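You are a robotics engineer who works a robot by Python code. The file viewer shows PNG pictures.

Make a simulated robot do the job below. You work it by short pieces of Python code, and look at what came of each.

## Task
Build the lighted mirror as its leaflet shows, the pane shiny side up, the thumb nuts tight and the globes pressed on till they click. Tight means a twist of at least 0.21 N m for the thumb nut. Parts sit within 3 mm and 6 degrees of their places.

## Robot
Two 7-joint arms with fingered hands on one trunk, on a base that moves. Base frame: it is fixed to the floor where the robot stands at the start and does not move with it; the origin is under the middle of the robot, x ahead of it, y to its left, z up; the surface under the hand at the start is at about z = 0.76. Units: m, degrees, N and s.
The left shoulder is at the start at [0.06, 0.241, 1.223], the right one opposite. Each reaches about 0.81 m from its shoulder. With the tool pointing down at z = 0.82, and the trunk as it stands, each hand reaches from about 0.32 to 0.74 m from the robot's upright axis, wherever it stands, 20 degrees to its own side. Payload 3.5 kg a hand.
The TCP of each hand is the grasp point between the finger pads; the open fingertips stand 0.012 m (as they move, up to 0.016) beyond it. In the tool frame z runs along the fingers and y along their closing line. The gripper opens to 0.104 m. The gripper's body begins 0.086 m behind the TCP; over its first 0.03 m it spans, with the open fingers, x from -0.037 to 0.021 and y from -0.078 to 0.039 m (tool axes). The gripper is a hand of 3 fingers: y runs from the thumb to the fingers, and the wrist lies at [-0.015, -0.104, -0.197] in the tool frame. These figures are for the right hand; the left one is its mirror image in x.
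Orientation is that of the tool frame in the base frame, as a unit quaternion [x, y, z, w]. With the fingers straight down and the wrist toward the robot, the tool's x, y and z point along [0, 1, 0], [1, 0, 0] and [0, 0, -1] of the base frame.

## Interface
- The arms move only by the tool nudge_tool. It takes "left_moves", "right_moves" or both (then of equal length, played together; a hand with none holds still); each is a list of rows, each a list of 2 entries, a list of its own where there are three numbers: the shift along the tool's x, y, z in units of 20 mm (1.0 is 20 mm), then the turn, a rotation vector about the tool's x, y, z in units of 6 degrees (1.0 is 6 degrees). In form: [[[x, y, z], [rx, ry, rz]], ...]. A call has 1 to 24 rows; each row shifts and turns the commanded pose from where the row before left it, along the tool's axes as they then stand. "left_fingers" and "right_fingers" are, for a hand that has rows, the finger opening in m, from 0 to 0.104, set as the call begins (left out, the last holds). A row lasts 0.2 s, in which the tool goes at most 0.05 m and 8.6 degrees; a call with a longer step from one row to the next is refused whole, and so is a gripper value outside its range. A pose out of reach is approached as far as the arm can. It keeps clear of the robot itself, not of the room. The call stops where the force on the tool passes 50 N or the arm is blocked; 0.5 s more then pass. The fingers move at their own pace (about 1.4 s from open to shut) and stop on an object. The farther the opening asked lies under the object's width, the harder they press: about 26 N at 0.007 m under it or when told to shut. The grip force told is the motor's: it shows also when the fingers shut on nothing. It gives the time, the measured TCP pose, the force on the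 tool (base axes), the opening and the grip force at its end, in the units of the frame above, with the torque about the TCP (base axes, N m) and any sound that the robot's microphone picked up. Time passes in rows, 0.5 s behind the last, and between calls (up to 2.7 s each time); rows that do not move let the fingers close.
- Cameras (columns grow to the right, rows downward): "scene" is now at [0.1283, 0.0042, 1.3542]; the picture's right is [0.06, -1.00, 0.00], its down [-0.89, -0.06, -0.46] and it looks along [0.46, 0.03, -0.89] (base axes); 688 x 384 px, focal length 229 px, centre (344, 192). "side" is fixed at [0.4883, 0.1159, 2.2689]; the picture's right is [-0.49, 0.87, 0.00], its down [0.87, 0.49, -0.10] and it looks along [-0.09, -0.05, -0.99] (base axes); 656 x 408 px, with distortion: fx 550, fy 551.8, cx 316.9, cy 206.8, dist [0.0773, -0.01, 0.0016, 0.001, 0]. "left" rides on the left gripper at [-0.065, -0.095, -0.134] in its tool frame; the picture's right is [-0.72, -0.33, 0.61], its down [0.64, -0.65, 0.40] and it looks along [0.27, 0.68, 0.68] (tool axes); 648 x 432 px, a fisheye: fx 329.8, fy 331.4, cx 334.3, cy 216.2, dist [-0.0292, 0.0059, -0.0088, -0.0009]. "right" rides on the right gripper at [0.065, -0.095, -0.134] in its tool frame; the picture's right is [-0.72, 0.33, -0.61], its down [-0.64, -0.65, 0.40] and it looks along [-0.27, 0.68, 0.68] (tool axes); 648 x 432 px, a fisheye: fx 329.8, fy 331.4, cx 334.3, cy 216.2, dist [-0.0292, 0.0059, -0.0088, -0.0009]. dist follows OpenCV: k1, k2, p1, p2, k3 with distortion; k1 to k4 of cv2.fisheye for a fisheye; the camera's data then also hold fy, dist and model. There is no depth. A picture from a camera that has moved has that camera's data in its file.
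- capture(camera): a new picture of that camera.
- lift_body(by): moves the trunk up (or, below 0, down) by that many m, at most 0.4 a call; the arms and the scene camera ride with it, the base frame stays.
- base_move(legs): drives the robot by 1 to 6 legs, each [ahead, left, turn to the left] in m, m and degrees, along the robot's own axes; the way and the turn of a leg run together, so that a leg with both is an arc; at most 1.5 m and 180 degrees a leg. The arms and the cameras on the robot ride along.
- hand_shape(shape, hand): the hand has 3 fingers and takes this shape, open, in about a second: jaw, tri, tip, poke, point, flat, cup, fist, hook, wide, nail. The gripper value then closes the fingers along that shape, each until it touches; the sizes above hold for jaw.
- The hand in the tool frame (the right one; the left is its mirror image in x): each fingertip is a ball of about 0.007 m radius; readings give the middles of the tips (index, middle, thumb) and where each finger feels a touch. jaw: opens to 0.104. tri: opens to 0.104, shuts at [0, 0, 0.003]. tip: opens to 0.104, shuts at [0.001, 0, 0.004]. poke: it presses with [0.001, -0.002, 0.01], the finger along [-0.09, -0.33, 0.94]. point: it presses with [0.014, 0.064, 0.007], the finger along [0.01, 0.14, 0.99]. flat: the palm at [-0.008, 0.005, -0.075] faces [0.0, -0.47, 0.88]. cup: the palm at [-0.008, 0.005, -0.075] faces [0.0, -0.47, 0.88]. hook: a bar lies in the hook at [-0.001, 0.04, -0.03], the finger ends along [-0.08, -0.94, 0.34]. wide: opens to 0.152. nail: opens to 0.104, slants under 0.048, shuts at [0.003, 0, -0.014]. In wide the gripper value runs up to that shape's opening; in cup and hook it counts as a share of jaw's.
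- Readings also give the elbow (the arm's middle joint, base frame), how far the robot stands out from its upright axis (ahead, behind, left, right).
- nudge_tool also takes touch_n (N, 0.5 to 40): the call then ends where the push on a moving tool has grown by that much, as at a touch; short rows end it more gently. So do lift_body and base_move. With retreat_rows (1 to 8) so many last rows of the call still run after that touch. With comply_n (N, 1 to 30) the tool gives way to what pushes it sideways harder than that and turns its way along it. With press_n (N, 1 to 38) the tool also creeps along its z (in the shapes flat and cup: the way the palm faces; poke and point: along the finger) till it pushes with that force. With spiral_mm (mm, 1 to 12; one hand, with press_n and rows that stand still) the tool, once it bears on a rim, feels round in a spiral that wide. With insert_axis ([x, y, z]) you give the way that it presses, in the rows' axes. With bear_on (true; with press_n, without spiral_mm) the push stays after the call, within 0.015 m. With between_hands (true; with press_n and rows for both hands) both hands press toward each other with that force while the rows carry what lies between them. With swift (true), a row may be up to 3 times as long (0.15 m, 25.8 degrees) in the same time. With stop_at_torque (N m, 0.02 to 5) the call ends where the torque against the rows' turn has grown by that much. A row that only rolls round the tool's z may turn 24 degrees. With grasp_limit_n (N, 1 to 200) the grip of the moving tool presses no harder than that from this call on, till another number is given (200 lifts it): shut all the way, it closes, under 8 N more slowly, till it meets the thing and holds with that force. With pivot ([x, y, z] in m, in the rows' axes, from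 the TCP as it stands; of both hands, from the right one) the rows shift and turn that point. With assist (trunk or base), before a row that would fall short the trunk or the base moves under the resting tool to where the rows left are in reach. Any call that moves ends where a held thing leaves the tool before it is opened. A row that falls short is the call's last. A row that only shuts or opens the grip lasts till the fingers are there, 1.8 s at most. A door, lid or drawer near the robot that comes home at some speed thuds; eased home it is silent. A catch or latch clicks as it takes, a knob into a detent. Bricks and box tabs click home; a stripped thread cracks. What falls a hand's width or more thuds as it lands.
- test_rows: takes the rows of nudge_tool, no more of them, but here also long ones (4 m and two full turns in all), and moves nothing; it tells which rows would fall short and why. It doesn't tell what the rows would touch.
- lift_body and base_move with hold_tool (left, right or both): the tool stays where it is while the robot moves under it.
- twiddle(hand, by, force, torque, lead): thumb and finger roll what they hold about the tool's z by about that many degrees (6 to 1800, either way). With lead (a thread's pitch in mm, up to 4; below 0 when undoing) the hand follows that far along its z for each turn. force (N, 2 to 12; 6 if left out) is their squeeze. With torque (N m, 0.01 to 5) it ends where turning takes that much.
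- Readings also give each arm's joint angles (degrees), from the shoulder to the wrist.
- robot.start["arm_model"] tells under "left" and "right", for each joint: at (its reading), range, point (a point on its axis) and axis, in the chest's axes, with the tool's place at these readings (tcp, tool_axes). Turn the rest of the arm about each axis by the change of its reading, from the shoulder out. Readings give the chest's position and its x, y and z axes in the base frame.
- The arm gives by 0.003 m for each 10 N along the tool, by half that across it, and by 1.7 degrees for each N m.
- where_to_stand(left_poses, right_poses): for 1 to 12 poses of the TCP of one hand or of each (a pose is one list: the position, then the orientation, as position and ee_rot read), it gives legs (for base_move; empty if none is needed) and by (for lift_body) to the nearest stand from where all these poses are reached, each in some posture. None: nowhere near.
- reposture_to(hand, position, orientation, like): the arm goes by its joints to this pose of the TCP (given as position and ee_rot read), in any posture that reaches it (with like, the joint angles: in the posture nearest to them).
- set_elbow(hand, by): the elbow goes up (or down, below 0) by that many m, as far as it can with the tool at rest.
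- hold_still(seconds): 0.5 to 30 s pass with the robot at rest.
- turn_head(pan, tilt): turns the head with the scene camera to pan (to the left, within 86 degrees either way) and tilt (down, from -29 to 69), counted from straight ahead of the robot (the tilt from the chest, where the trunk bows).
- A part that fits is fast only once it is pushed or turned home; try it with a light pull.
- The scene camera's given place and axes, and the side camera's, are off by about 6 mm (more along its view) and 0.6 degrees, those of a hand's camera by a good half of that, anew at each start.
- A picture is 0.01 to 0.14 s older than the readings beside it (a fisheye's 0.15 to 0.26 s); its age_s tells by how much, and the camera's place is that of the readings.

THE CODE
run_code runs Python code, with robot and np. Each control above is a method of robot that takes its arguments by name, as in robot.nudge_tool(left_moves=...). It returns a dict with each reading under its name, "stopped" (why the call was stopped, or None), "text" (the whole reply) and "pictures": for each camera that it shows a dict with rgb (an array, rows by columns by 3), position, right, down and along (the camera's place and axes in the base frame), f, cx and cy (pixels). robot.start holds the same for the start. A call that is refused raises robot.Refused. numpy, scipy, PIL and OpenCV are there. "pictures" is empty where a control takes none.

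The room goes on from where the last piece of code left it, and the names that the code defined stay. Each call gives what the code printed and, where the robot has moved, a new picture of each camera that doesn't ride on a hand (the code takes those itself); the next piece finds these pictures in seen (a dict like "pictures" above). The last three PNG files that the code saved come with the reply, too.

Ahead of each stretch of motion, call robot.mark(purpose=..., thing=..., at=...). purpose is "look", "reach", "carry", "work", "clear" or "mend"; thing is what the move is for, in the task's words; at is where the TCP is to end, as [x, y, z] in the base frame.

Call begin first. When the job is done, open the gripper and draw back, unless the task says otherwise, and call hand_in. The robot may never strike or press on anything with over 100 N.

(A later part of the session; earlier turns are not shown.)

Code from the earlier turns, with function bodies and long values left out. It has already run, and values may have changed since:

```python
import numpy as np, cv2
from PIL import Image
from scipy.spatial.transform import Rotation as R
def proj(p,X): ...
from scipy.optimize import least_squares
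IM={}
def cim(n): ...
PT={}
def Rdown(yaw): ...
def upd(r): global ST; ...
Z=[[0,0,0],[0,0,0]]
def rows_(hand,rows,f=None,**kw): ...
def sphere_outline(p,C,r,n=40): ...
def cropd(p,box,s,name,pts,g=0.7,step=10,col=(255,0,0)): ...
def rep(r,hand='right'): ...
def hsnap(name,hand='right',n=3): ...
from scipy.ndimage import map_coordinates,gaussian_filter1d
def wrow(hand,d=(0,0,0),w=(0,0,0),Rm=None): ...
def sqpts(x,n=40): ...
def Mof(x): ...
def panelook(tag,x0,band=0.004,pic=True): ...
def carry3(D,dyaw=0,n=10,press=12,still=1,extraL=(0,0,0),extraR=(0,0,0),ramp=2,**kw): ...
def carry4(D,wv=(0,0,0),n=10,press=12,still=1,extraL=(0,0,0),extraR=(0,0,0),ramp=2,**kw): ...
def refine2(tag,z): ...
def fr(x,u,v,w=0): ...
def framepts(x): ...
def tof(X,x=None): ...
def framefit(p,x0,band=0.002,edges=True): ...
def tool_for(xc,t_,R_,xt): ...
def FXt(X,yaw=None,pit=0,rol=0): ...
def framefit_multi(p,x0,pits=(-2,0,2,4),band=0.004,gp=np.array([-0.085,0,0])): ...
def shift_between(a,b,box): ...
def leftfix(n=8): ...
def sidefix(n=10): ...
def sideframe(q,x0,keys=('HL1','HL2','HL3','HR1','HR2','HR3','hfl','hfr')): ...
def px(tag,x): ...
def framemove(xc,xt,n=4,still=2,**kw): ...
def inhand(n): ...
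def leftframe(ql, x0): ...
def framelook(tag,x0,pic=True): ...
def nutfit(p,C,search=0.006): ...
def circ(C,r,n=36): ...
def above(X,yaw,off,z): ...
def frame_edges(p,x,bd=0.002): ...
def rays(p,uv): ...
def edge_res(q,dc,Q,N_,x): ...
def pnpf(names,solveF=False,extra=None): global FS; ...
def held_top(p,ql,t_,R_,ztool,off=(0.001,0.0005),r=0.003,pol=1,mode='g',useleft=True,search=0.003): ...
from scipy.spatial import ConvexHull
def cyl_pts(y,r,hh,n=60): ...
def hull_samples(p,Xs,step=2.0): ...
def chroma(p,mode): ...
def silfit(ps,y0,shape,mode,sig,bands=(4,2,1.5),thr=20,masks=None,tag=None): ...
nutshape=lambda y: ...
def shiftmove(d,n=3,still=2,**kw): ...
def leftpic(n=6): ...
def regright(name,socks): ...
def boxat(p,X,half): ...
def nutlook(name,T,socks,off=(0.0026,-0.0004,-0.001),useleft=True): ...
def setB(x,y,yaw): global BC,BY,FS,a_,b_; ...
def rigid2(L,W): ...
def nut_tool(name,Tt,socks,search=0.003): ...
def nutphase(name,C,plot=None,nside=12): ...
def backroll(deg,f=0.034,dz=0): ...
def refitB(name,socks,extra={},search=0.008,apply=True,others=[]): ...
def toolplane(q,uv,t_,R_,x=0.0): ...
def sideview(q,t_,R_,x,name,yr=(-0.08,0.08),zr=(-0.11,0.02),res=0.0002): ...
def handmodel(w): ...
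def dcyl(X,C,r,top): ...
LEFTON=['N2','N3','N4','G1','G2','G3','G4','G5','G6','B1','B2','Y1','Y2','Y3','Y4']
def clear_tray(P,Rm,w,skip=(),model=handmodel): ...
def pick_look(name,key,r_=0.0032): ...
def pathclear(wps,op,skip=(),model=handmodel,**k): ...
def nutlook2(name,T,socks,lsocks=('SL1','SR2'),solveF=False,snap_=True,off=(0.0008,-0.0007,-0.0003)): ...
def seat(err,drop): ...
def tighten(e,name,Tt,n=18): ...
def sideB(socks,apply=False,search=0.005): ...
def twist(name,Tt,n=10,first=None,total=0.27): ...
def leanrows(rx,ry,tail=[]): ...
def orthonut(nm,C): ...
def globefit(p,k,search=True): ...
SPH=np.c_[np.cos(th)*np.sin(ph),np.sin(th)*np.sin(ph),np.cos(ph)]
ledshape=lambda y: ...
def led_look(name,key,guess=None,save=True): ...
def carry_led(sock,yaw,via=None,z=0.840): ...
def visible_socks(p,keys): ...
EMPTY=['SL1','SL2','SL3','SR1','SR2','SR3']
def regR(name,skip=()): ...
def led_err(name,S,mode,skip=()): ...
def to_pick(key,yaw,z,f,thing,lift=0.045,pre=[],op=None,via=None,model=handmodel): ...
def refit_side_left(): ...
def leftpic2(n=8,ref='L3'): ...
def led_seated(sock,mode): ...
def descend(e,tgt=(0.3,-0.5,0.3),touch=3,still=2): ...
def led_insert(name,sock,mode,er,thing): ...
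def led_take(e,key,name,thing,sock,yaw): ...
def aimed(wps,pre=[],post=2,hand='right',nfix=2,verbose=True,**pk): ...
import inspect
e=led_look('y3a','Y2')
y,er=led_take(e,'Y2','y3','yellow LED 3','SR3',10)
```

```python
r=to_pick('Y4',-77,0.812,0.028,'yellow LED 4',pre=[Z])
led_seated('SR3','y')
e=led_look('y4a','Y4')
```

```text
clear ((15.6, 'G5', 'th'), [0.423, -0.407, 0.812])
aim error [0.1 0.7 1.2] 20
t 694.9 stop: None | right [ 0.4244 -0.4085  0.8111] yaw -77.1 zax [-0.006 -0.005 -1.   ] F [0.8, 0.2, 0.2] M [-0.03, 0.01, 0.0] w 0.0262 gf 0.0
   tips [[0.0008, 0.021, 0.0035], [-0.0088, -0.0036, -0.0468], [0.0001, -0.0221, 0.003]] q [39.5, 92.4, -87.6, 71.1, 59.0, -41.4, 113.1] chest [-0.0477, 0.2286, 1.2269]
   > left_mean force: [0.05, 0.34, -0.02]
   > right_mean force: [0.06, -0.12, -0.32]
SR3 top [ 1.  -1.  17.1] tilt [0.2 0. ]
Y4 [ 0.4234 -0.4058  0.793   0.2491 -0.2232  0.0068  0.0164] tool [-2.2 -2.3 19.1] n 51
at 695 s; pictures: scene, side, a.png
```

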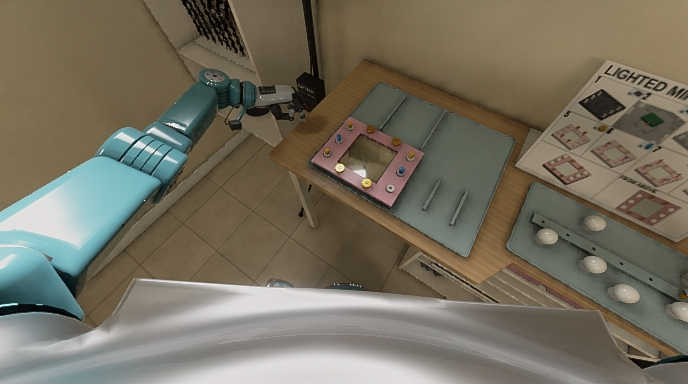

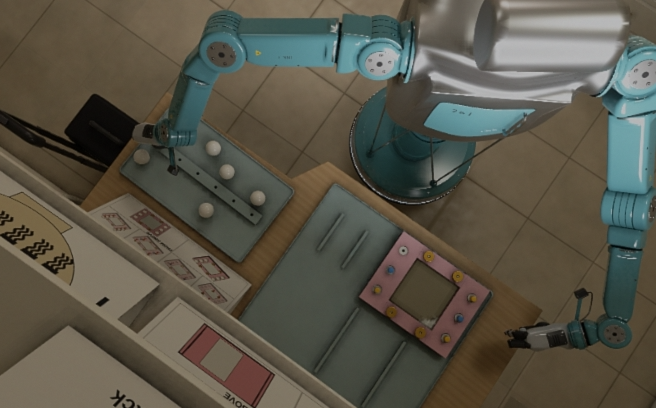

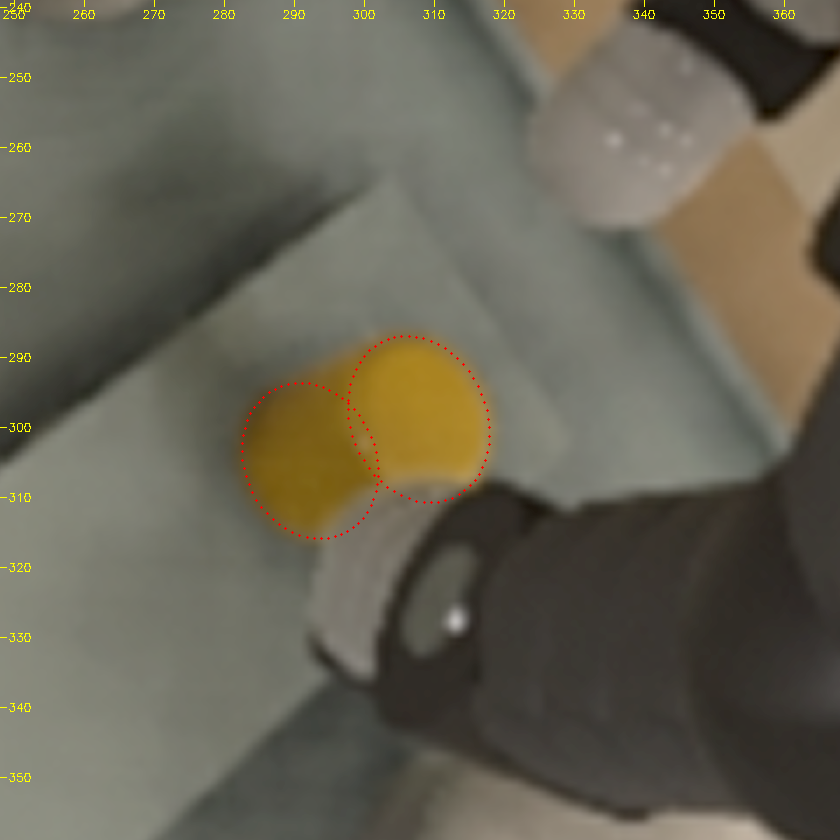

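```python
y,er=led_take(e,'Y4','y4','yellow LED 4','SR1',12)
```

```text
t 696.5 stop: None | right [ 0.4221 -0.4066  0.7909] yaw -77.1 zax [-0.006 -0.005 -1.   ] F [-0.7, 0.6, 0.7] M [0.01, -0.02, -0.02] w 0.0262 gf 0.0
   tips [[0.0008, 0.021, 0.0035], [-0.0088, -0.0036, -0.0468], [0.0001, -0.0221, 0.003]] q [37.9, 89.6, -88.7, 68.8, 57.7, -39.5, 115.8] chest [-0.0478, 0.2285, 1.2269]
   > left_mean force: [-0.04, -0.27, -0.32]
   > right_mean force: [-0.19, 0.0, -0.24]
Y4 [ 0.4242 -0.4061  0.793   0.1479 -0.2526  0.0067  0.0166] tool [ 0.8  0.2 -2.1] n 71
t 698.2 stop: None | right [ 0.4221 -0.407   0.791 ] yaw -77.1 zax [-0.006 -0.005 -1.   ] F [1.2, -1.9, 0.1] M [-0.02, -0.01, 0.02] w 0.0074 gf 5.9
   tips [[0.0006, 0.0098, 0.0034], [-0.0079, -0.0036, -0.0541], [-0.0003, -0.0146, 0.0028]] q [37.9, 89.6, -88.7, 68.8, 57.7, -39.5, 115.8] chest [-0.0478, 0.2284, 1.2269]
   > left_mean force: [-0.06, 0.23, -0.36]
   > right_mean force: [-0.08, -1.67, 0.29]
   > right_touch: [[0.0012, 0.0055, 0.0053], -, [0.0011, -0.0087, 0.0032]]
Y4 [ 0.4244 -0.4047  0.793   0.0836  0.065   0.0067  0.016 ] tool [ 1.4 -1.4 -1.9] n 48
aim [-3.5  0.8 -0.3]
23
t 702.9 stop: None | right [0.3513 0.3017 0.8375] yaw 12.2 zax [ 0.001  0.004 -1.   ] F [-0.6, -0.3, 0.5] M [0.02, -0.02, 0.02] w 0.0071 gf 5.8
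   tips [[0.0017, 0.0084, 0.004], [-0.0078, -0.0031, -0.0589], [-0.0003, -0.0146, 0.0028]] q [57.3, 30.3, -85.5, 115.1, 16.0, -93.2, 94.7] chest [-0.0476, 0.2285, 1.2259]
   > left_mean force: [-0.26, -0.23, 0.27]
   > right_mean force: [0.06, 0.12, -0.62]
   > right_touch: [[0.0016, 0.0046, 0.0041], -, [0.0013, -0.0095, 0.0033]]
['NTfl', 'NTfr', 'NTnl', 'NTnr']
y4d corr [-1.3 -0.6  1.4] [-0.    0.04 -0.04] pts [ 0.6  0.4  0.5  0.7 -0.4  0.6 -0.4  0.9] edges 80 0.48
top [-0.3  2.4 33.9] tilt [0.5 2.7] sd [0.4 0.2 0.3] [1.1 1.9] tool [ 2.1 -2.5 -3.5] stem tip [-1.5  2.6  8.7]
at 703 s; pictures: scene, side, a.png
```

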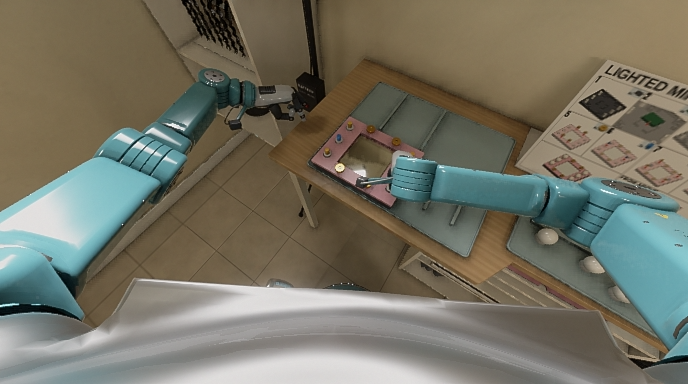

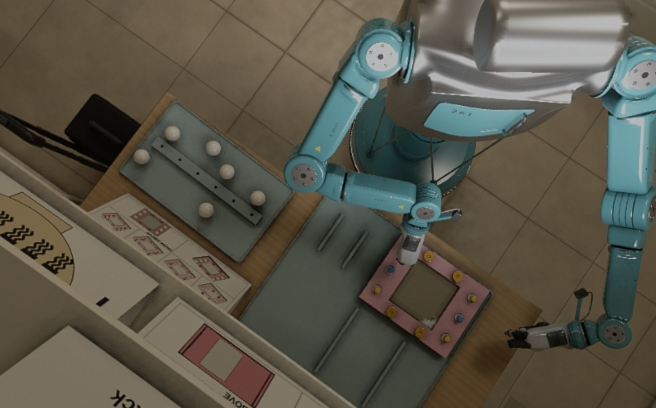

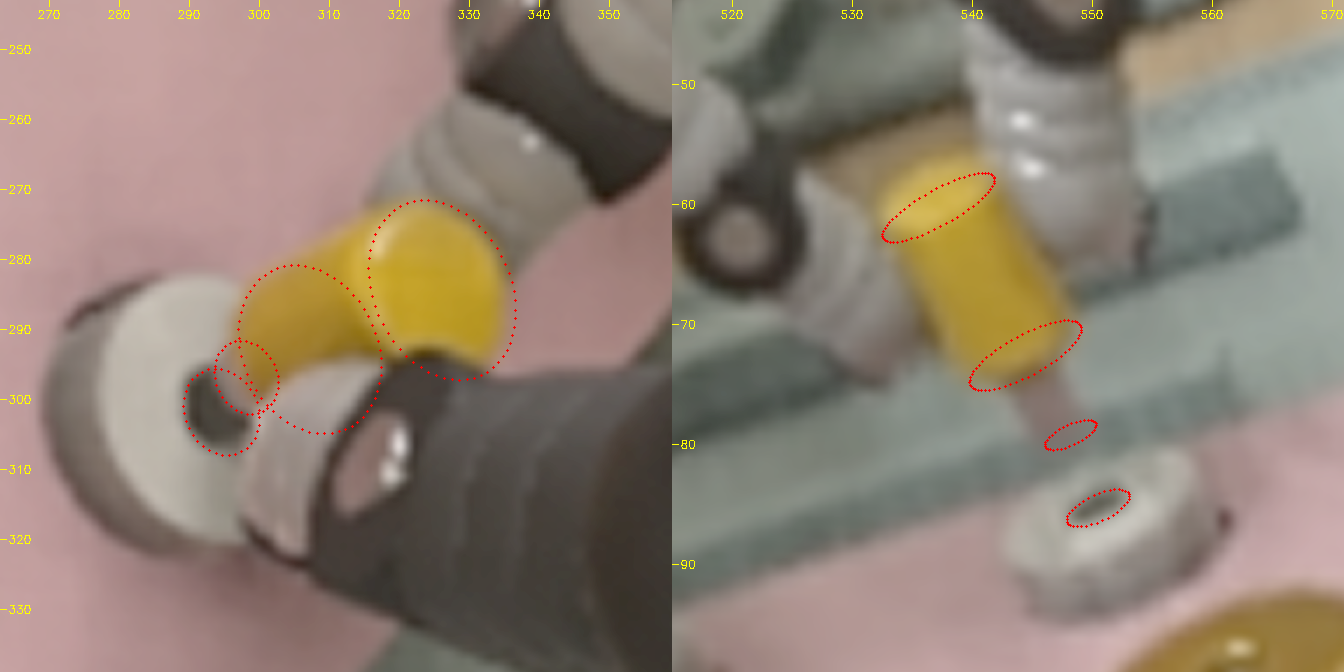

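```python
y=led_insert('y4e','SR1','y',er,'yellow LED 4')
```

```text
t 704.0 stop: None | right [0.351  0.2977 0.8317] yaw 12.1 zax [-0.001  0.006 -1.   ] F [1.0, 0.2, 0.4] M [0.0, 0.0, 0.0] w 0.0071 gf 6.0
   tips [[0.0017, 0.0084, 0.004], [-0.0078, -0.0031, -0.0589], [-0.0003, -0.0146, 0.0028]] q [56.7, 30.8, -85.8, 115.3, 15.4, -92.8, 95.0] chest [-0.0475, 0.2286, 1.2259]
   > left_mean force: [0.06, 0.06, 0.12]
   > right_mean force: [0.21, -0.28, 0.02]
   > right_touch: [[0.0012, 0.0045, 0.004], -, [0.0013, -0.0085, 0.0027]]
['NTfl', 'NTfr', 'NTnl', 'NTnr']
y4e1 corr [-0.1 -0.4  1.2] [-0.06 -0.01 -0.05] pts [ 0.5  0.4  0.5  0.8 -0.4  0.5 -0.2  0.9] edges 77 0.49
top [-1.8 -0.4 29.8] tilt [-2.3  1.3] sd [0.3 0.2 0.3] [0.9 1.7] tool [ 2.8 -2.7 -3.4] stem tip [-2.3 -1.4  4.6]
not centred
at 704 s; pictures: scene, side, a.png
```

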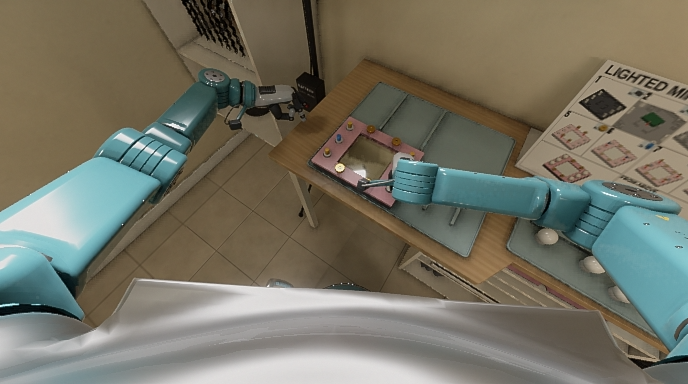

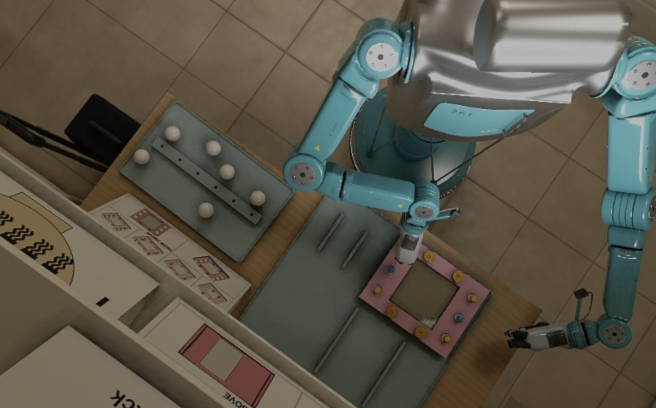

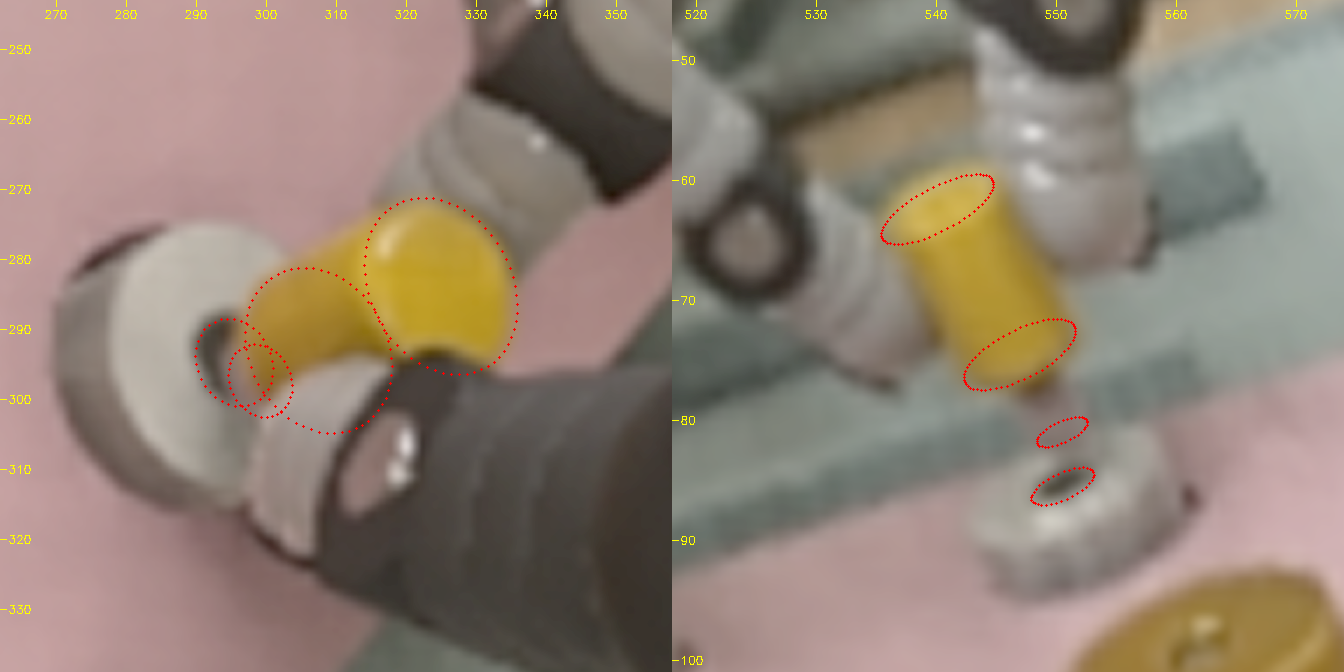

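```python
r=rows_('right',[wrow('right',(0.0019,0.0010,0))]+[Z]*11,press_n=3)
y,er=led_err('y4f',PT['SR1'],'y',['SR1'])
```

```text
t 706.6 stop: None | right [0.3541 0.2997 0.8192] yaw 12.1 zax [-0.001  0.006 -1.   ] F [-0.2, -1.3, 3.7] M [0.03, 0.02, 0.02] w 0.0064 gf 6.0
   tips [[0.0017, 0.0084, 0.004], [-0.0078, -0.0031, -0.0589], [-0.0003, -0.0146, 0.0028]] q [55.6, 30.4, -86.2, 112.9, 13.9, -90.6, 95.0] chest [-0.0478, 0.2285, 1.226]
   > left_mean force: [0.05, -0.13, 0.14]
   > right_mean force: [0.18, 0.18, 0.14]
   > right_touch: [[0.001, 0.0048, 0.0044], -, [0.0017, -0.0091, 0.0019]]
['NTnl', 'NTnr']
y4f corr [ 0.9 -0.1 -0.3] [ 0.1   0.01 -0.23] pts [-0.2  0.4 -0.4  1.1] edges 71 0.41
top [ 0.6  0.7 17.8] tilt [1.  3.2] sd [0.4 0.2 0.3] [1.  1.8] tool [ 2.5 -3.2 -4.6] stem tip [-0.8  1.1 -7.4]
at 707 s; pictures: scene, side, a.png
```

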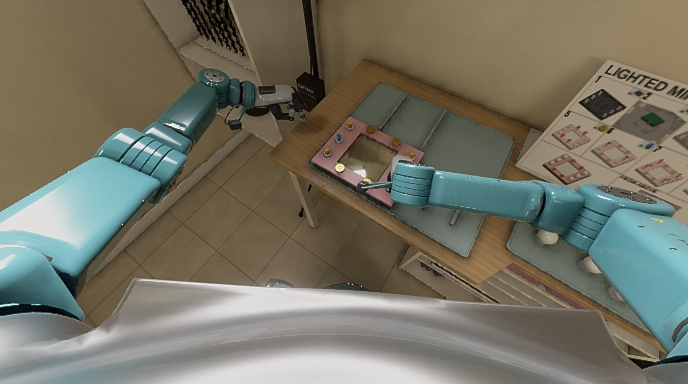

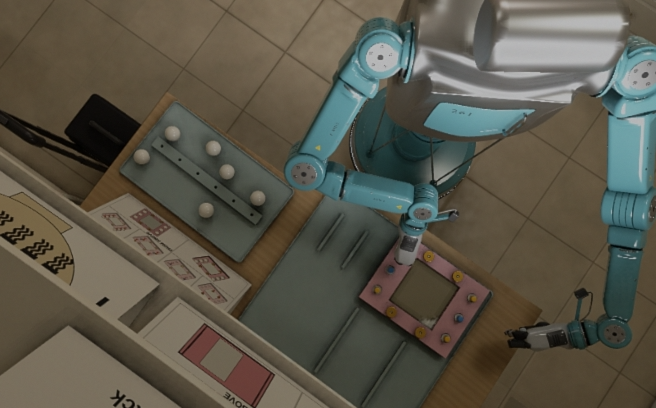

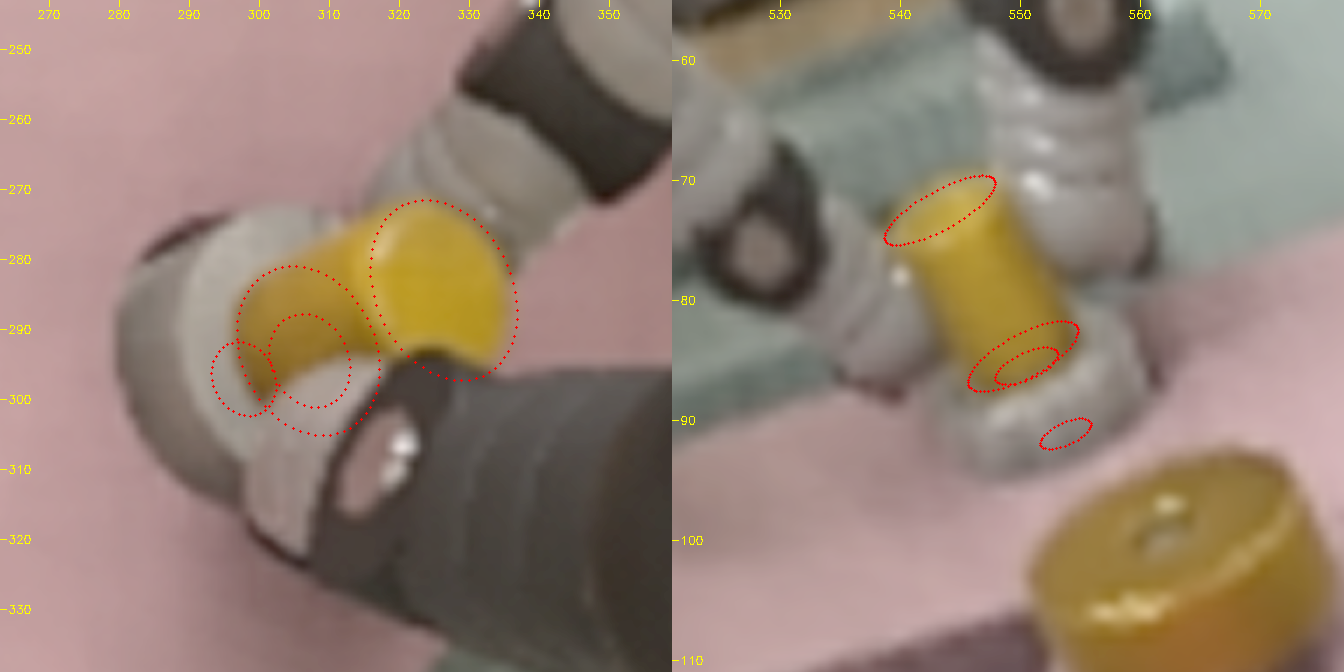

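```python
print([k for k in IM if k.startswith('y')])
ims=[]
for nm in ['y3a','y3b','y4a','y4b']:
    p=cim(nm)
    for k in ['G1','G2','G3','G4','G5','G6']:
        uv=proj(p,PT[k]);d=PT[k]-p['position']
        if 30<uv[0]<618 and 30<uv[1]<400 and d@p['along']>0: print(nm,k,np.round(uv),'dist',round(np.linalg.norm(d),3),'elev',round(np.degrees(np.arcsin(-d[2]/np.linalg.norm(d)))))
Image.fromarray(np.concatenate([np.concatenate([cim('y3a')['rgb'],cim('y3b')['rgb']],1),np.concatenate([cim('y4a')['rgb'],cim('y4b')['rgb']],1)],0).astype(np.uint8)).save('a.png')
q=leftpic2();Image.fromarray(q['rgb'].astype(np.uint8)).resize((1296,864),Image.LANCZOS).save('b.png')
```

```text
['y1a', 'y1b', 'y1c', 'y1d', 'y1e1', 'y1e2', 'y2a', 'y2b', 'y2c', 'y2d', 'y2e1', 'y2e2', 'y3a', 'y3b', 'y3c', 'y3d', 'y3e1', 'y3e2', 'y4a', 'y4b', 'y4c', 'y4d', 'y4e1', 'y4f']
y3a G2 [244. 198.] dist 0.193 elev 53
y3a G3 [338. 378.] dist 0.196 elev 51
y3a G4 [419. 371.] dist 0.25 elev 38
y3a G5 [465. 287.] dist 0.336 elev 27
y3a G6 [439. 193.] dist 0.362 elev 25
y3b G2 [251. 176.] dist 0.174 elev 49
y3b G3 [355. 377.] dist 0.176 elev 49
y3b G4 [438. 368.] dist 0.233 elev 34
y3b G5 [481. 279.] dist 0.321 elev 24
y3b G6 [451. 182.] dist 0.349 elev 22
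y4a G5 [343. 363.] dist 0.199 elev 50
y4a G6 [274. 203.] dist 0.201 elev 49
y4b G5 [366. 354.] dist 0.183 elev 46
y4b G6 [291. 182.] dist 0.187 elev 45
at 707 s; pictures: a.png, b.png
```

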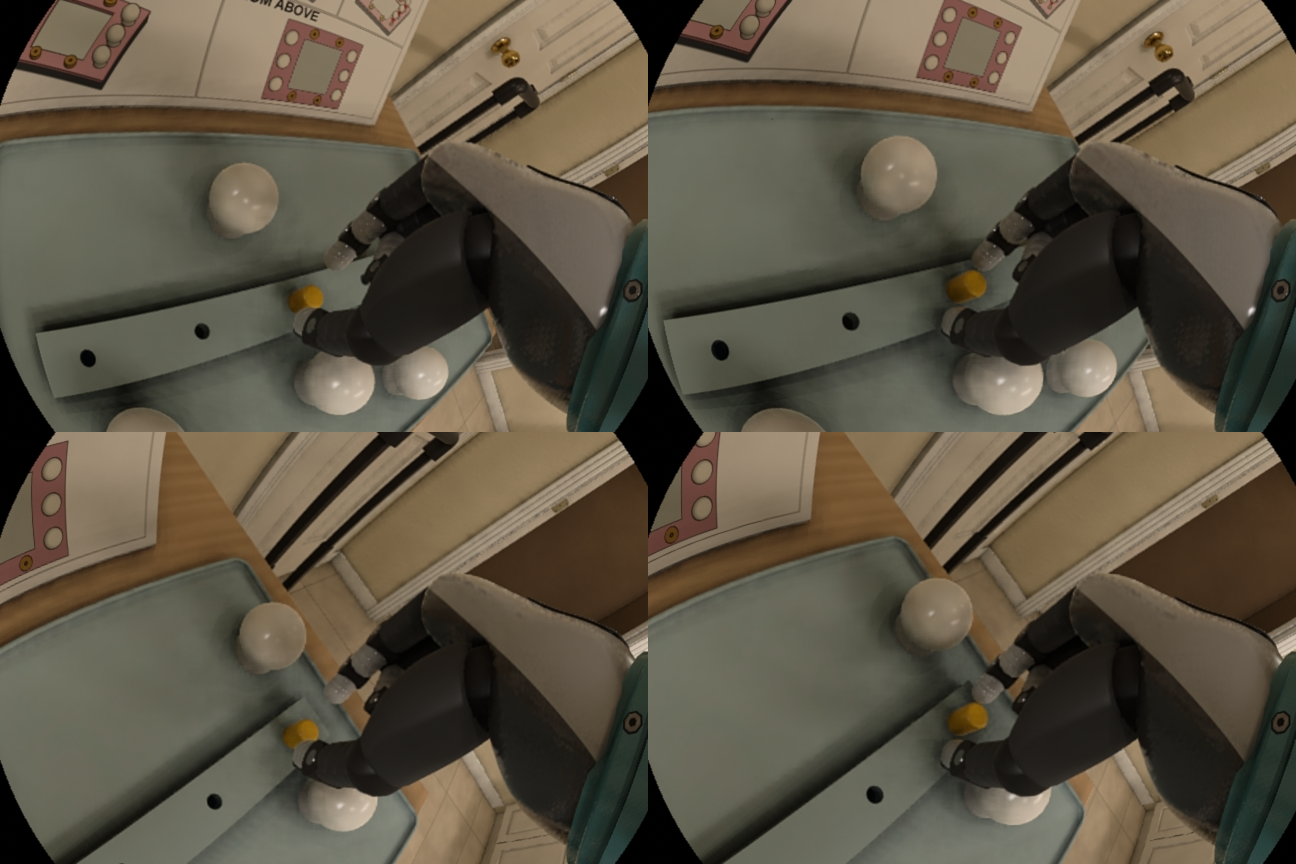

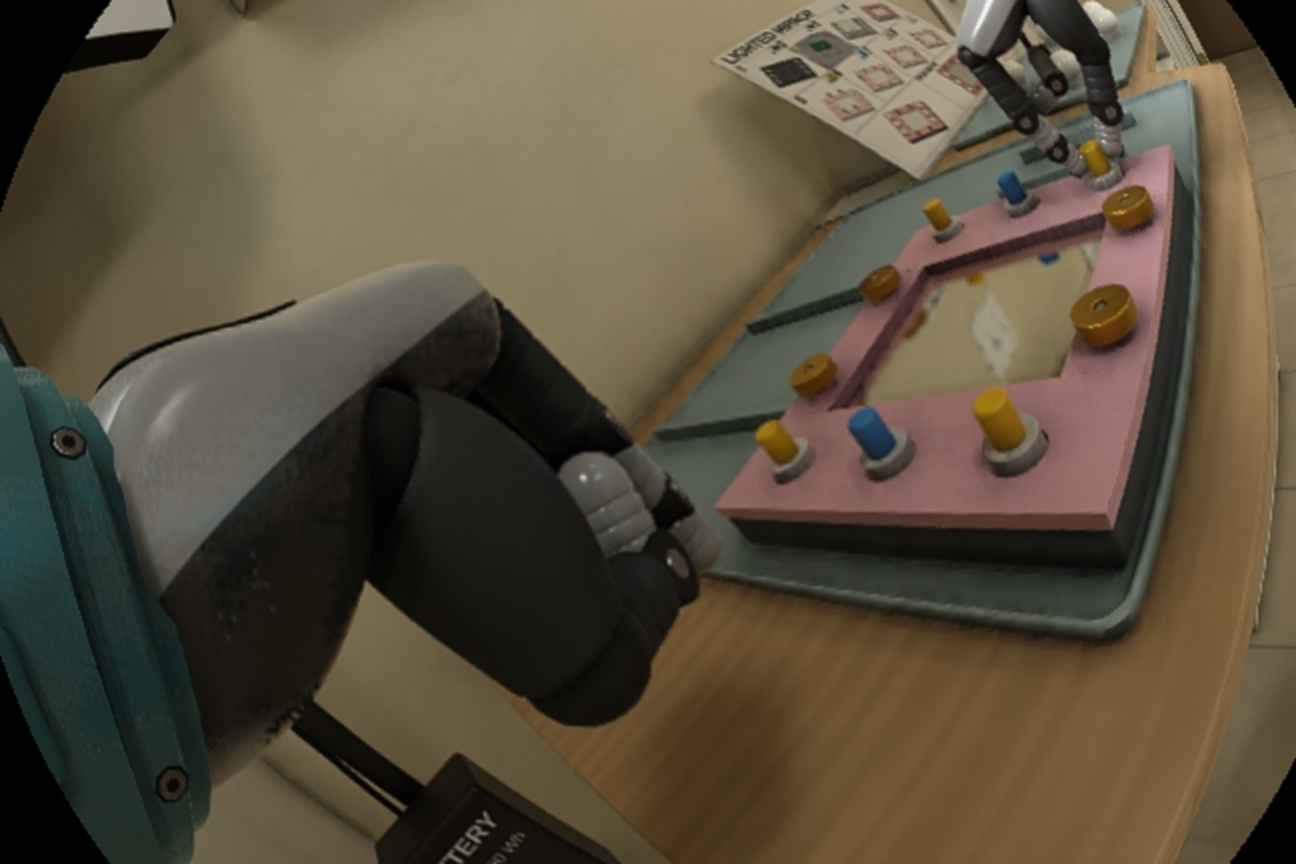

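```python
def gpts(C,r=0.021,rc=0.014,h=0.0227):
    return np.r_[circ(C-[0,0,h],rc)]
tiles=[]
for nm,k in [('y3b','G2'),('y3b','G4'),('y4b','G6'),('y3a','G3')]:
    p=cim(nm);C=PT[k]
    pts=np.r_[sphere_outline(p,C,0.021),proj(p,gpts(C))]
    tiles.append(cropd(p,boxat(p,C-[0,0,0.005],55),6,None,pts,0.8))
Image.fromarray(np.concatenate([np.concatenate(tiles[:2],1),np.concatenate(tiles[2:],1)],0)).save('a.png')
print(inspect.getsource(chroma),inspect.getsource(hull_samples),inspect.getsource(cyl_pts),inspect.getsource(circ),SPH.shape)
print(list(IM))
```

```text
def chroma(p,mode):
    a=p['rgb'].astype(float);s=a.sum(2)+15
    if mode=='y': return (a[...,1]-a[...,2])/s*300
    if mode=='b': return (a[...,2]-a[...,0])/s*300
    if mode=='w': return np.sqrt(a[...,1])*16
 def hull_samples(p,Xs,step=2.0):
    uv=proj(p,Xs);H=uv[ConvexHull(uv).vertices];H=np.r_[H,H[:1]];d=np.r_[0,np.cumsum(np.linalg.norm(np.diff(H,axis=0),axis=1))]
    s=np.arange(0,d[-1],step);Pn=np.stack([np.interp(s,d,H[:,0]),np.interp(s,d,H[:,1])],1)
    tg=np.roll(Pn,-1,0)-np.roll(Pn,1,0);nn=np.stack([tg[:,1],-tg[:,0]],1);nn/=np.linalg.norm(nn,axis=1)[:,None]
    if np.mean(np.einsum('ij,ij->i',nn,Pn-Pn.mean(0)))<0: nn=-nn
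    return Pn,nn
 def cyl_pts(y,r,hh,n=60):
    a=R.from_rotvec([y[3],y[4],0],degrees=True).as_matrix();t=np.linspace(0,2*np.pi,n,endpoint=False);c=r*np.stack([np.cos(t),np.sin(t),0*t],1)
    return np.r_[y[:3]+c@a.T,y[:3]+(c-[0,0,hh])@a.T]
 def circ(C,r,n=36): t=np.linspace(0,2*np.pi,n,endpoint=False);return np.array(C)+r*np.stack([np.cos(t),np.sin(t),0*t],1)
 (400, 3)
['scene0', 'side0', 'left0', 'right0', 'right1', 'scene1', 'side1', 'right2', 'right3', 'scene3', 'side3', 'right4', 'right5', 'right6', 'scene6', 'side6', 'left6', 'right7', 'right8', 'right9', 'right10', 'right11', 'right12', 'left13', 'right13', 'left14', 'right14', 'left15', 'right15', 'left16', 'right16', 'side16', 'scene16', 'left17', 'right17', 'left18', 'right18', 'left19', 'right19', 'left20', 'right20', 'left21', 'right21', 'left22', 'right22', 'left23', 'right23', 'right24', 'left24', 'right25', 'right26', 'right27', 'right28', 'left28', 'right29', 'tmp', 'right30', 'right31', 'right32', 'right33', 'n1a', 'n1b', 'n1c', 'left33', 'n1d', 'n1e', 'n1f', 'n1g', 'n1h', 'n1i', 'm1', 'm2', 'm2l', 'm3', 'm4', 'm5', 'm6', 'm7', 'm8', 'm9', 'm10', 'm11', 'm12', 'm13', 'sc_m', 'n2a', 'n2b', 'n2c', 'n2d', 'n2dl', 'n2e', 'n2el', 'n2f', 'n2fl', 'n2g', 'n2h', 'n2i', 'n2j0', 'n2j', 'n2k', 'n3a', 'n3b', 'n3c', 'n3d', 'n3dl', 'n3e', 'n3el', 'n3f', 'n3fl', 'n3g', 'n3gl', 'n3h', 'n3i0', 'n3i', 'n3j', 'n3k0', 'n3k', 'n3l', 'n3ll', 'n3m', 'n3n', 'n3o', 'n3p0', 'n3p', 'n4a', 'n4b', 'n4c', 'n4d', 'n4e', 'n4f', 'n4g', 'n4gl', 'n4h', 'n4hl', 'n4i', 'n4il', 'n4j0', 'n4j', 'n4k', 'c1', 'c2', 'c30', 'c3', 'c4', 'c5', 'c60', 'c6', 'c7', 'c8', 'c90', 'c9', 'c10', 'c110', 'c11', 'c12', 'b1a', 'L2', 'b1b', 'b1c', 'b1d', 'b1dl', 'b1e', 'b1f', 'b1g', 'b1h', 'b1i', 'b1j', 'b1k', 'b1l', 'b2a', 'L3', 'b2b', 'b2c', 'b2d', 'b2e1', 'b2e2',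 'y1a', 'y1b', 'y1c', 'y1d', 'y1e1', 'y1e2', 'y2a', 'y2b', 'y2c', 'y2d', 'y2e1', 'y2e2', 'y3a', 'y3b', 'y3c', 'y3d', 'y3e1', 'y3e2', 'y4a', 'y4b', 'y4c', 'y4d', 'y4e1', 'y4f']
at 707 s; pictures: a.png
```

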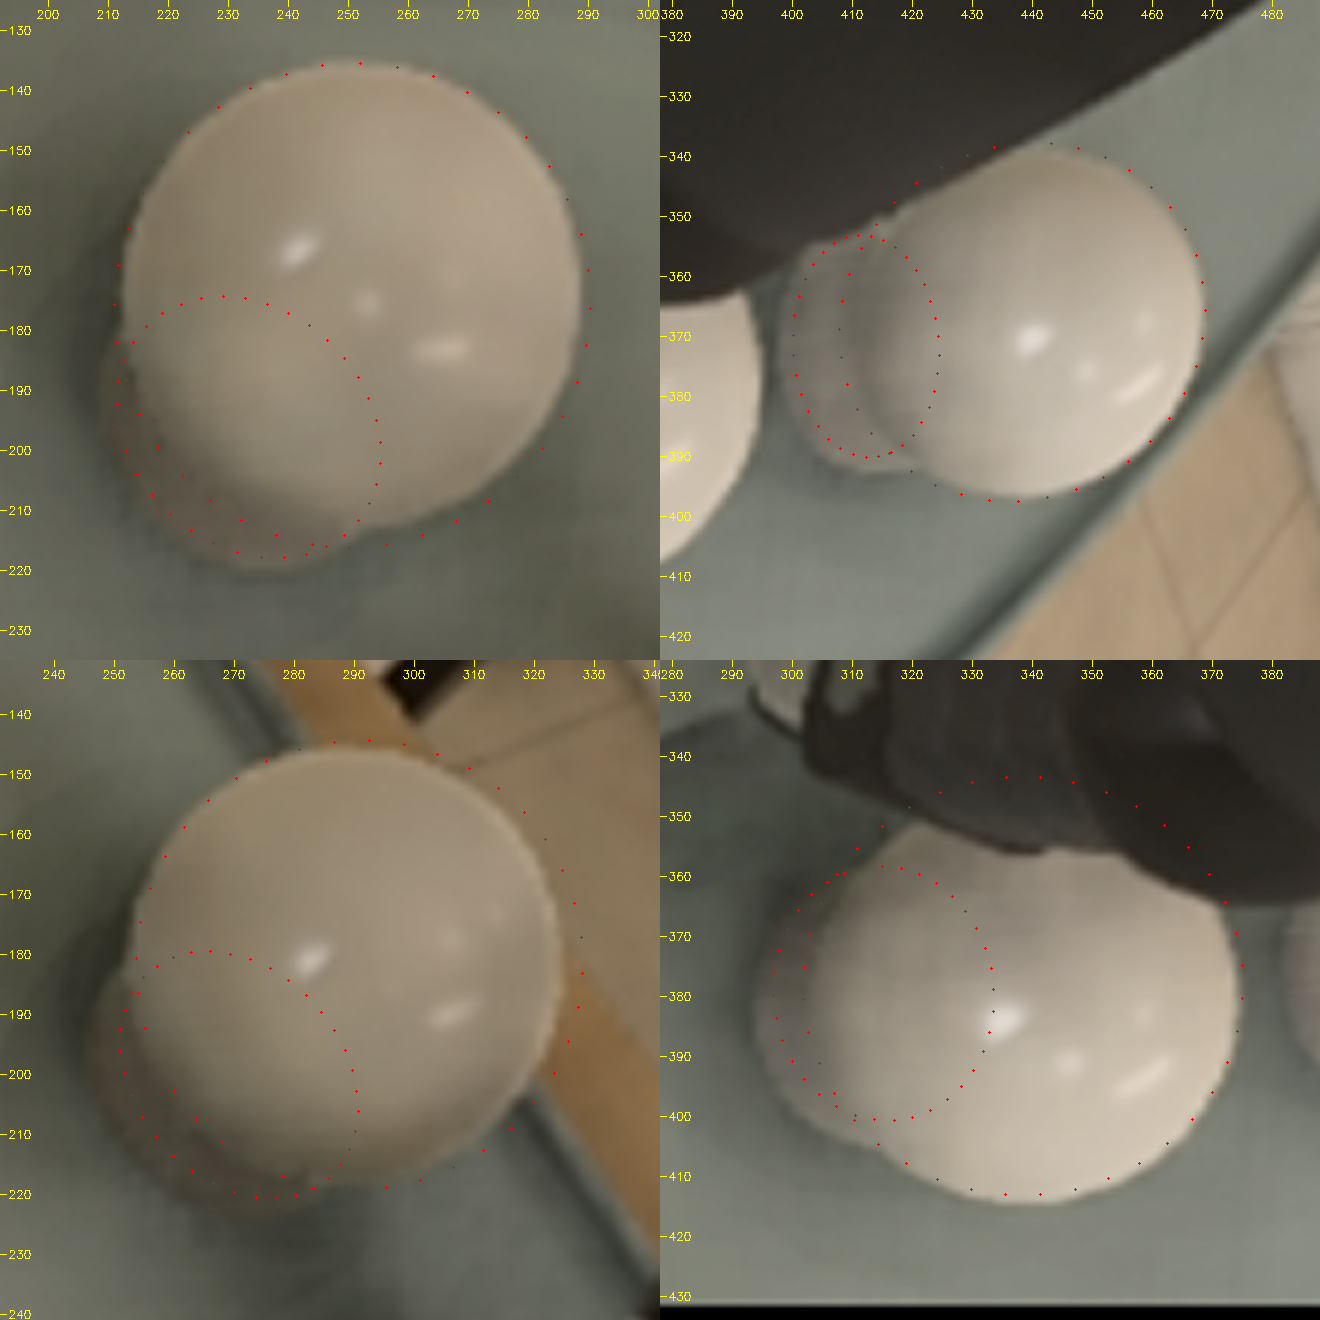

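```python
from matplotlib.path import Path as MPath
```

```text
Traceback (most recent call last):
  File "code204", line 1, in <module>
    from matplotlib.path import Path as MPath
ModuleNotFoundError: No module named 'matplotlib'
at 707 s; pictures: none, as the robot has not moved
```

```python
def inpoly(poly,P,m=0.0):
    c=poly.astype(np.float32).reshape(-1,1,2)
    return np.array([cv2.pointPolygonTest(c,(float(x),float(y)),True)>m for x,y in P])
def gparts(p,y):
    # y: centre(3), tilt(2), r, rc, h
    a=R.from_rotvec([y[3],y[4],0],degrees=True).as_matrix()
    so=sphere_outline(p,y[:3],y[5],120)
    hs=np.sqrt(max(y[5]**2-y[6]**2,1e-8))
    col=proj(p,cyl_pts(np.r_[y[:3]+a@[0,0,-hs],y[3:5]],y[6],y[7]-hs,90))
    return so,col
def hs2(uv,step=1.5):
    H=uv[ConvexHull(uv).vertices];H=np.r_[H,H[:1]];d=np.r_[0,np.cumsum(np.linalg.norm(np.diff(H,axis=0),axis=1))]
    s=np.arange(0,d[-1],step);Pn=np.stack([np.interp(s,d,H[:,0]),np.interp(s,d,H[:,1])],1)
    tg=np.roll(Pn,-1,0)-np.roll(Pn,1,0);nn=np.stack([tg[:,1],-tg[:,0]],1);nn/=np.linalg.norm(nn,axis=1)[:,None]
    if np.mean(np.einsum('ij,ij->i',nn,Pn-Pn.mean(0)))<0: nn=-nn
    return Pn,nn,H[:-1]
def gfeat(p):
    a=p['rgb'].astype(float);s=a.sum(2)+15
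    return [np.sqrt(a[...,1])*16,(a[...,0]-a[...,1])/s*600,(a[...,1]-a[...,2])/s*400]
def gedges(p,y,band,thr=10,mask=None):
    so,col=gparts(p,y);A=hs2(so);B=hs2(col);F=gfeat(p);out=[]
    for part,(Pn,nn,_),other in((0,A,B[2]),(1,B,A[2])):
        keep=~inpoly(other,Pn,-1.5)&(Pn[:,0]>4)&(Pn[:,0]<p['rgb'].shape[1]-5)&(Pn[:,1]>4)&(Pn[:,1]<p['rgb'].shape[0]-5)
        if mask is not None: keep&=mask(Pn)
        Pn=Pn[keep];nn=nn[keep]
        if len(Pn)==0: out.append((np.zeros((0,2)),np.zeros((0,2))));continue
        s=np.linspace(-band-2,band+2,int((2*band+4)/0.2)+1);U=Pn[:,None]+s[None,:,None]*nn[:,None]
        g=np.sqrt(sum(gaussian_filter1d(map_coordinates(f,[U[...,1],U[...,0]],order=1,mode='nearest'),3,axis=1,order=1,mode='nearest')**2 for f in F))/0.2
        g[:,np.abs(s)>band+0.3]=0;k=g.argmax(1);i=np.arange(len(k))
        ok=(np.abs(s[k])<band)&(g[i,k]>thr/2.5)
        out.append((U[i,k][ok],nn[ok]))
    return out
def gres(p,y,E):
    r=[]
    for uv,(e_,nn) in zip(gparts(p,y),E):
        if len(e_): r.append(np.einsum('ij,ij->i',e_,nn)-(nn@uv.T).max(1))
    return np.concatenate(r) if r else np.zeros(0)
def gfit(ps,y0,sig,bands=(5,2.5,1.5),thr=10,masks=None):
    y=np.array(y0,float);y0=y.copy();sig=np.array(sig,float)
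    for band in bands:
        E=[gedges(p,y,band,thr,None if masks is None else masks[j]) for j,p in enumerate(ps)]
        def f(y):
            e=np.concatenate([gres(p,y,e_) for p,e_ in zip(ps,E)])/0.5
            return np.r_[np.sign(e)*np.sqrt(np.log1p(e*e))*0.7,(y-y0)/sig]
        so=least_squares(f,y,x_scale=sig);y=so.x
    sd=np.sqrt(np.diag(np.linalg.inv(so.jac.T@so.jac)))
    return y,sd,E
def gdraw(p,y,half,s,E=None):
    so,col=gparts(p,y);pts=np.r_[so[::3],hs2(col,3)[0]] if E is None else np.r_[E[0][0],E[1][0]]
    return cropd(p,boxat(p,y[:3]-[0,0,0.005],half),s,None,pts,0.8)
tiles=[]
for nm,k in [('y3b','G2'),('y3a','G2'),('y3b','G4'),('y4b','G6'),('y4a','G6'),('y3a','G3'),('y3b','G3')]:
    p=cim(nm);y,sd,E=gfit([p],np.r_[PT[k],0,0,0.0208,0.0155,0.0227],[.004,.004,.0001,.01,.01,.001,.002,.002])
    print(nm,k,np.round((y[:3]-PT[k])*1e3,1),np.round(y[5:]*1e3,2),np.round(sd[5:]*1e3,2),len(E[0][0][0]),len(E[0][1][0]),np.round(np.median(np.abs(gres(p,y,E[0]))),2))
    tiles.append(gdraw(p,y,55,4))
Image.fromarray(np.concatenate([np.concatenate(tiles[:3],1),np.concatenate(tiles[3:6],1)],0)).save('a.png')
```

```text
y3b G2 [ 0.9 -0.3  0. ] [20.35 15.48 24.24] [0.04 0.17 0.41] 120 48 0.12
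y3a G2 [-0.   0.5  0. ] [20.39 15.36 24.72] [0.05 0.26 0.61] 110 40 0.11
y3b G4 [-0.9 -0.8  0. ] [20.27 15.54 24.66] [0.08 0.2  0.33] 85 42 0.11
y4b G6 [ 0.8  1.5 -0. ] [20.34 15.54 24.28] [0.05 0.14 0.32] 111 49 0.12
y4a G6 [ 0.3  1.1 -0. ] [20.47 15.56 24.06] [0.05 0.22 0.48] 103 42 0.1
y3a G3 [-1.2  0.7  0. ] [20.44 15.43 24.38] [0.07 0.22 0.52] 80 41 0.11
y3b G3 [-0.2  0.1  0. ] [20.35 15.52 24.27] [0.08 0.16 0.39] 77 48 0.12
at 707 s; pictures: a.png
```

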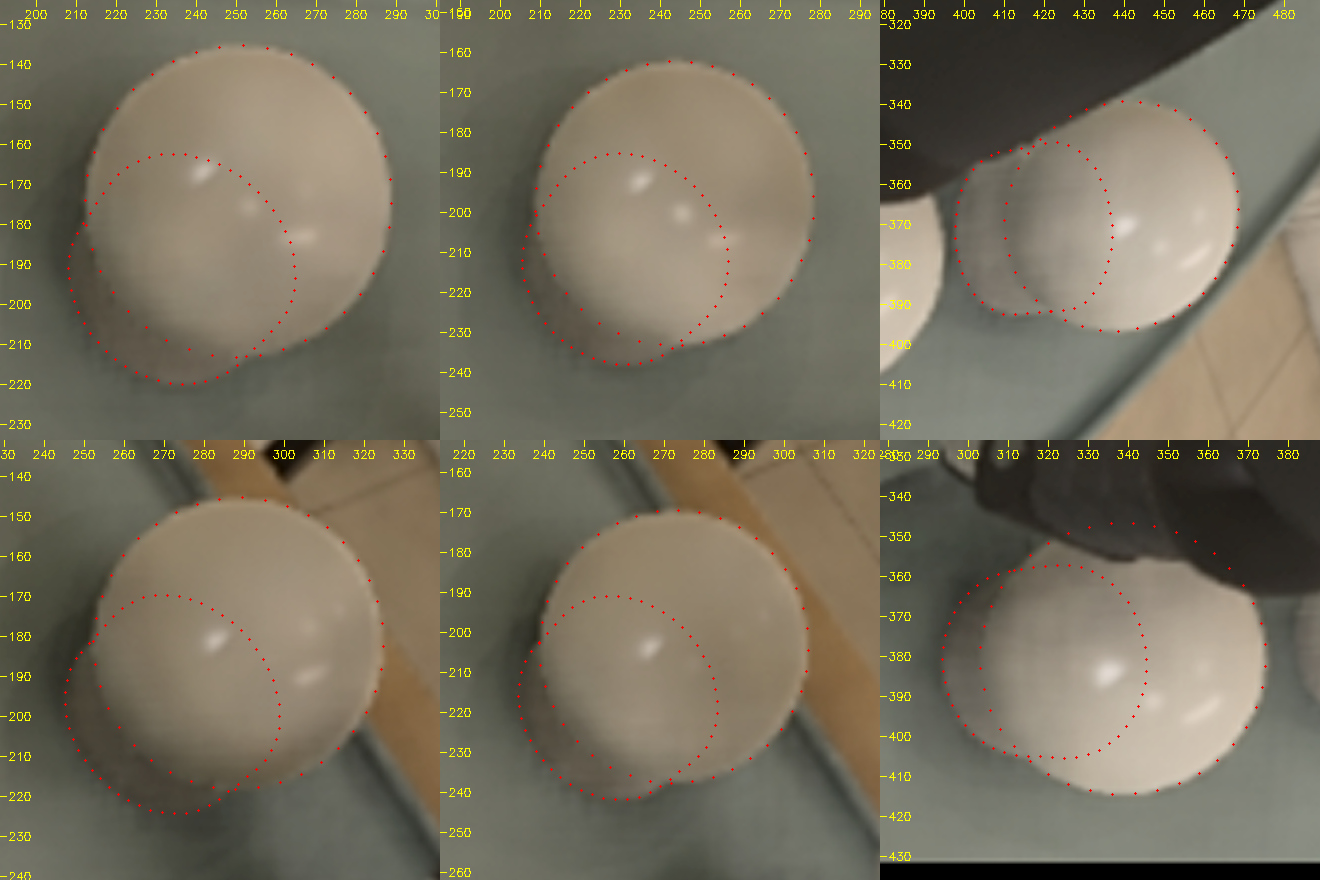

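```python
EMPTY.remove('SR1')
GY=np.array([0.0201,0.0153,0.0240])
for k in LEFTON: PT[k][2]=0.790
r=to_pick('G1',-25,0.832,0.028,'globe 1',pre=[Z])
for s_,m_ in (('SR1','y'),('SR2','b'),('SR3','y'),('SL1','y'),('SL2','b'),('SL3','y')): led_seated(s_,m_)
r=upd(robot.hand_shape(shape='tri',hand='right'));rep(r)
p=hsnap('g1a',n=5);Image.fromarray(p['rgb'].astype(np.uint8)).resize((1296,864),Image.LANCZOS).save('b.png')
```

```text
clear ((46.1, 'rack', 'ix'), [0.419, -0.105, 0.832])
aim error [ 0.2 -0.2 -0. ] 13
t 710.8 stop: None | right [ 0.4182 -0.1056  0.8309] yaw -24.9 zax [ 0.001 -0.009 -1.   ] F [-0.8, -0.4, -0.5] M [-0.01, 0.01, 0.01] w 0.0259 gf 0.1
   tips [[-0.0006, 0.0208, 0.0038], [-0.009, -0.0043, -0.048], [-0.0006, -0.0218, 0.0025]] q [40.5, 92.3, -80.8, 122.8, 17.7, -60.4, 115.9] chest [-0.0493, 0.2286, 1.2274]
   > left_mean force: [-0.01, 0.32, 0.47]
   > right_mean force: [0.43, 0.2, -0.02]
SR1 top [-0.3  0.  17.4] tilt [-1.  -0.3]
SR2 top [-0.4  1.1 17.6] tilt [-1.5 -0.6]
SR3 top [ 1.  -0.8 17.1] tilt [-0.9 -0.6]
SL1 top [-0.1  0.9 16.8] tilt [-2.7 -1.9]
SL2 top [ 0.2  0.3 16.5] tilt [-1.8 -2.1]
SL3 top [ 0.   0.2 17.1] tilt [-0.8 -0.9]
t 711.7 stop: None | right [ 0.4182 -0.1053  0.831 ] yaw -24.9 zax [ 0.001 -0.009 -1.   ] F [0.1, -0.6, 0.1] M [-0.02, 0.0, -0.05] w 0.0957 gf 0.0
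   tips [[0.0084, 0.056, 0.0035], [-0.0089, 0.0539, 0.0052], [0.0004, -0.0574, 0.002]] q [40.5, 92.3, -80.8, 122.9, 17.7, -60.4, 115.9] chest [-0.0493, 0.2286, 1.2274]
at 712 s; pictures: scene, side, b.png
```

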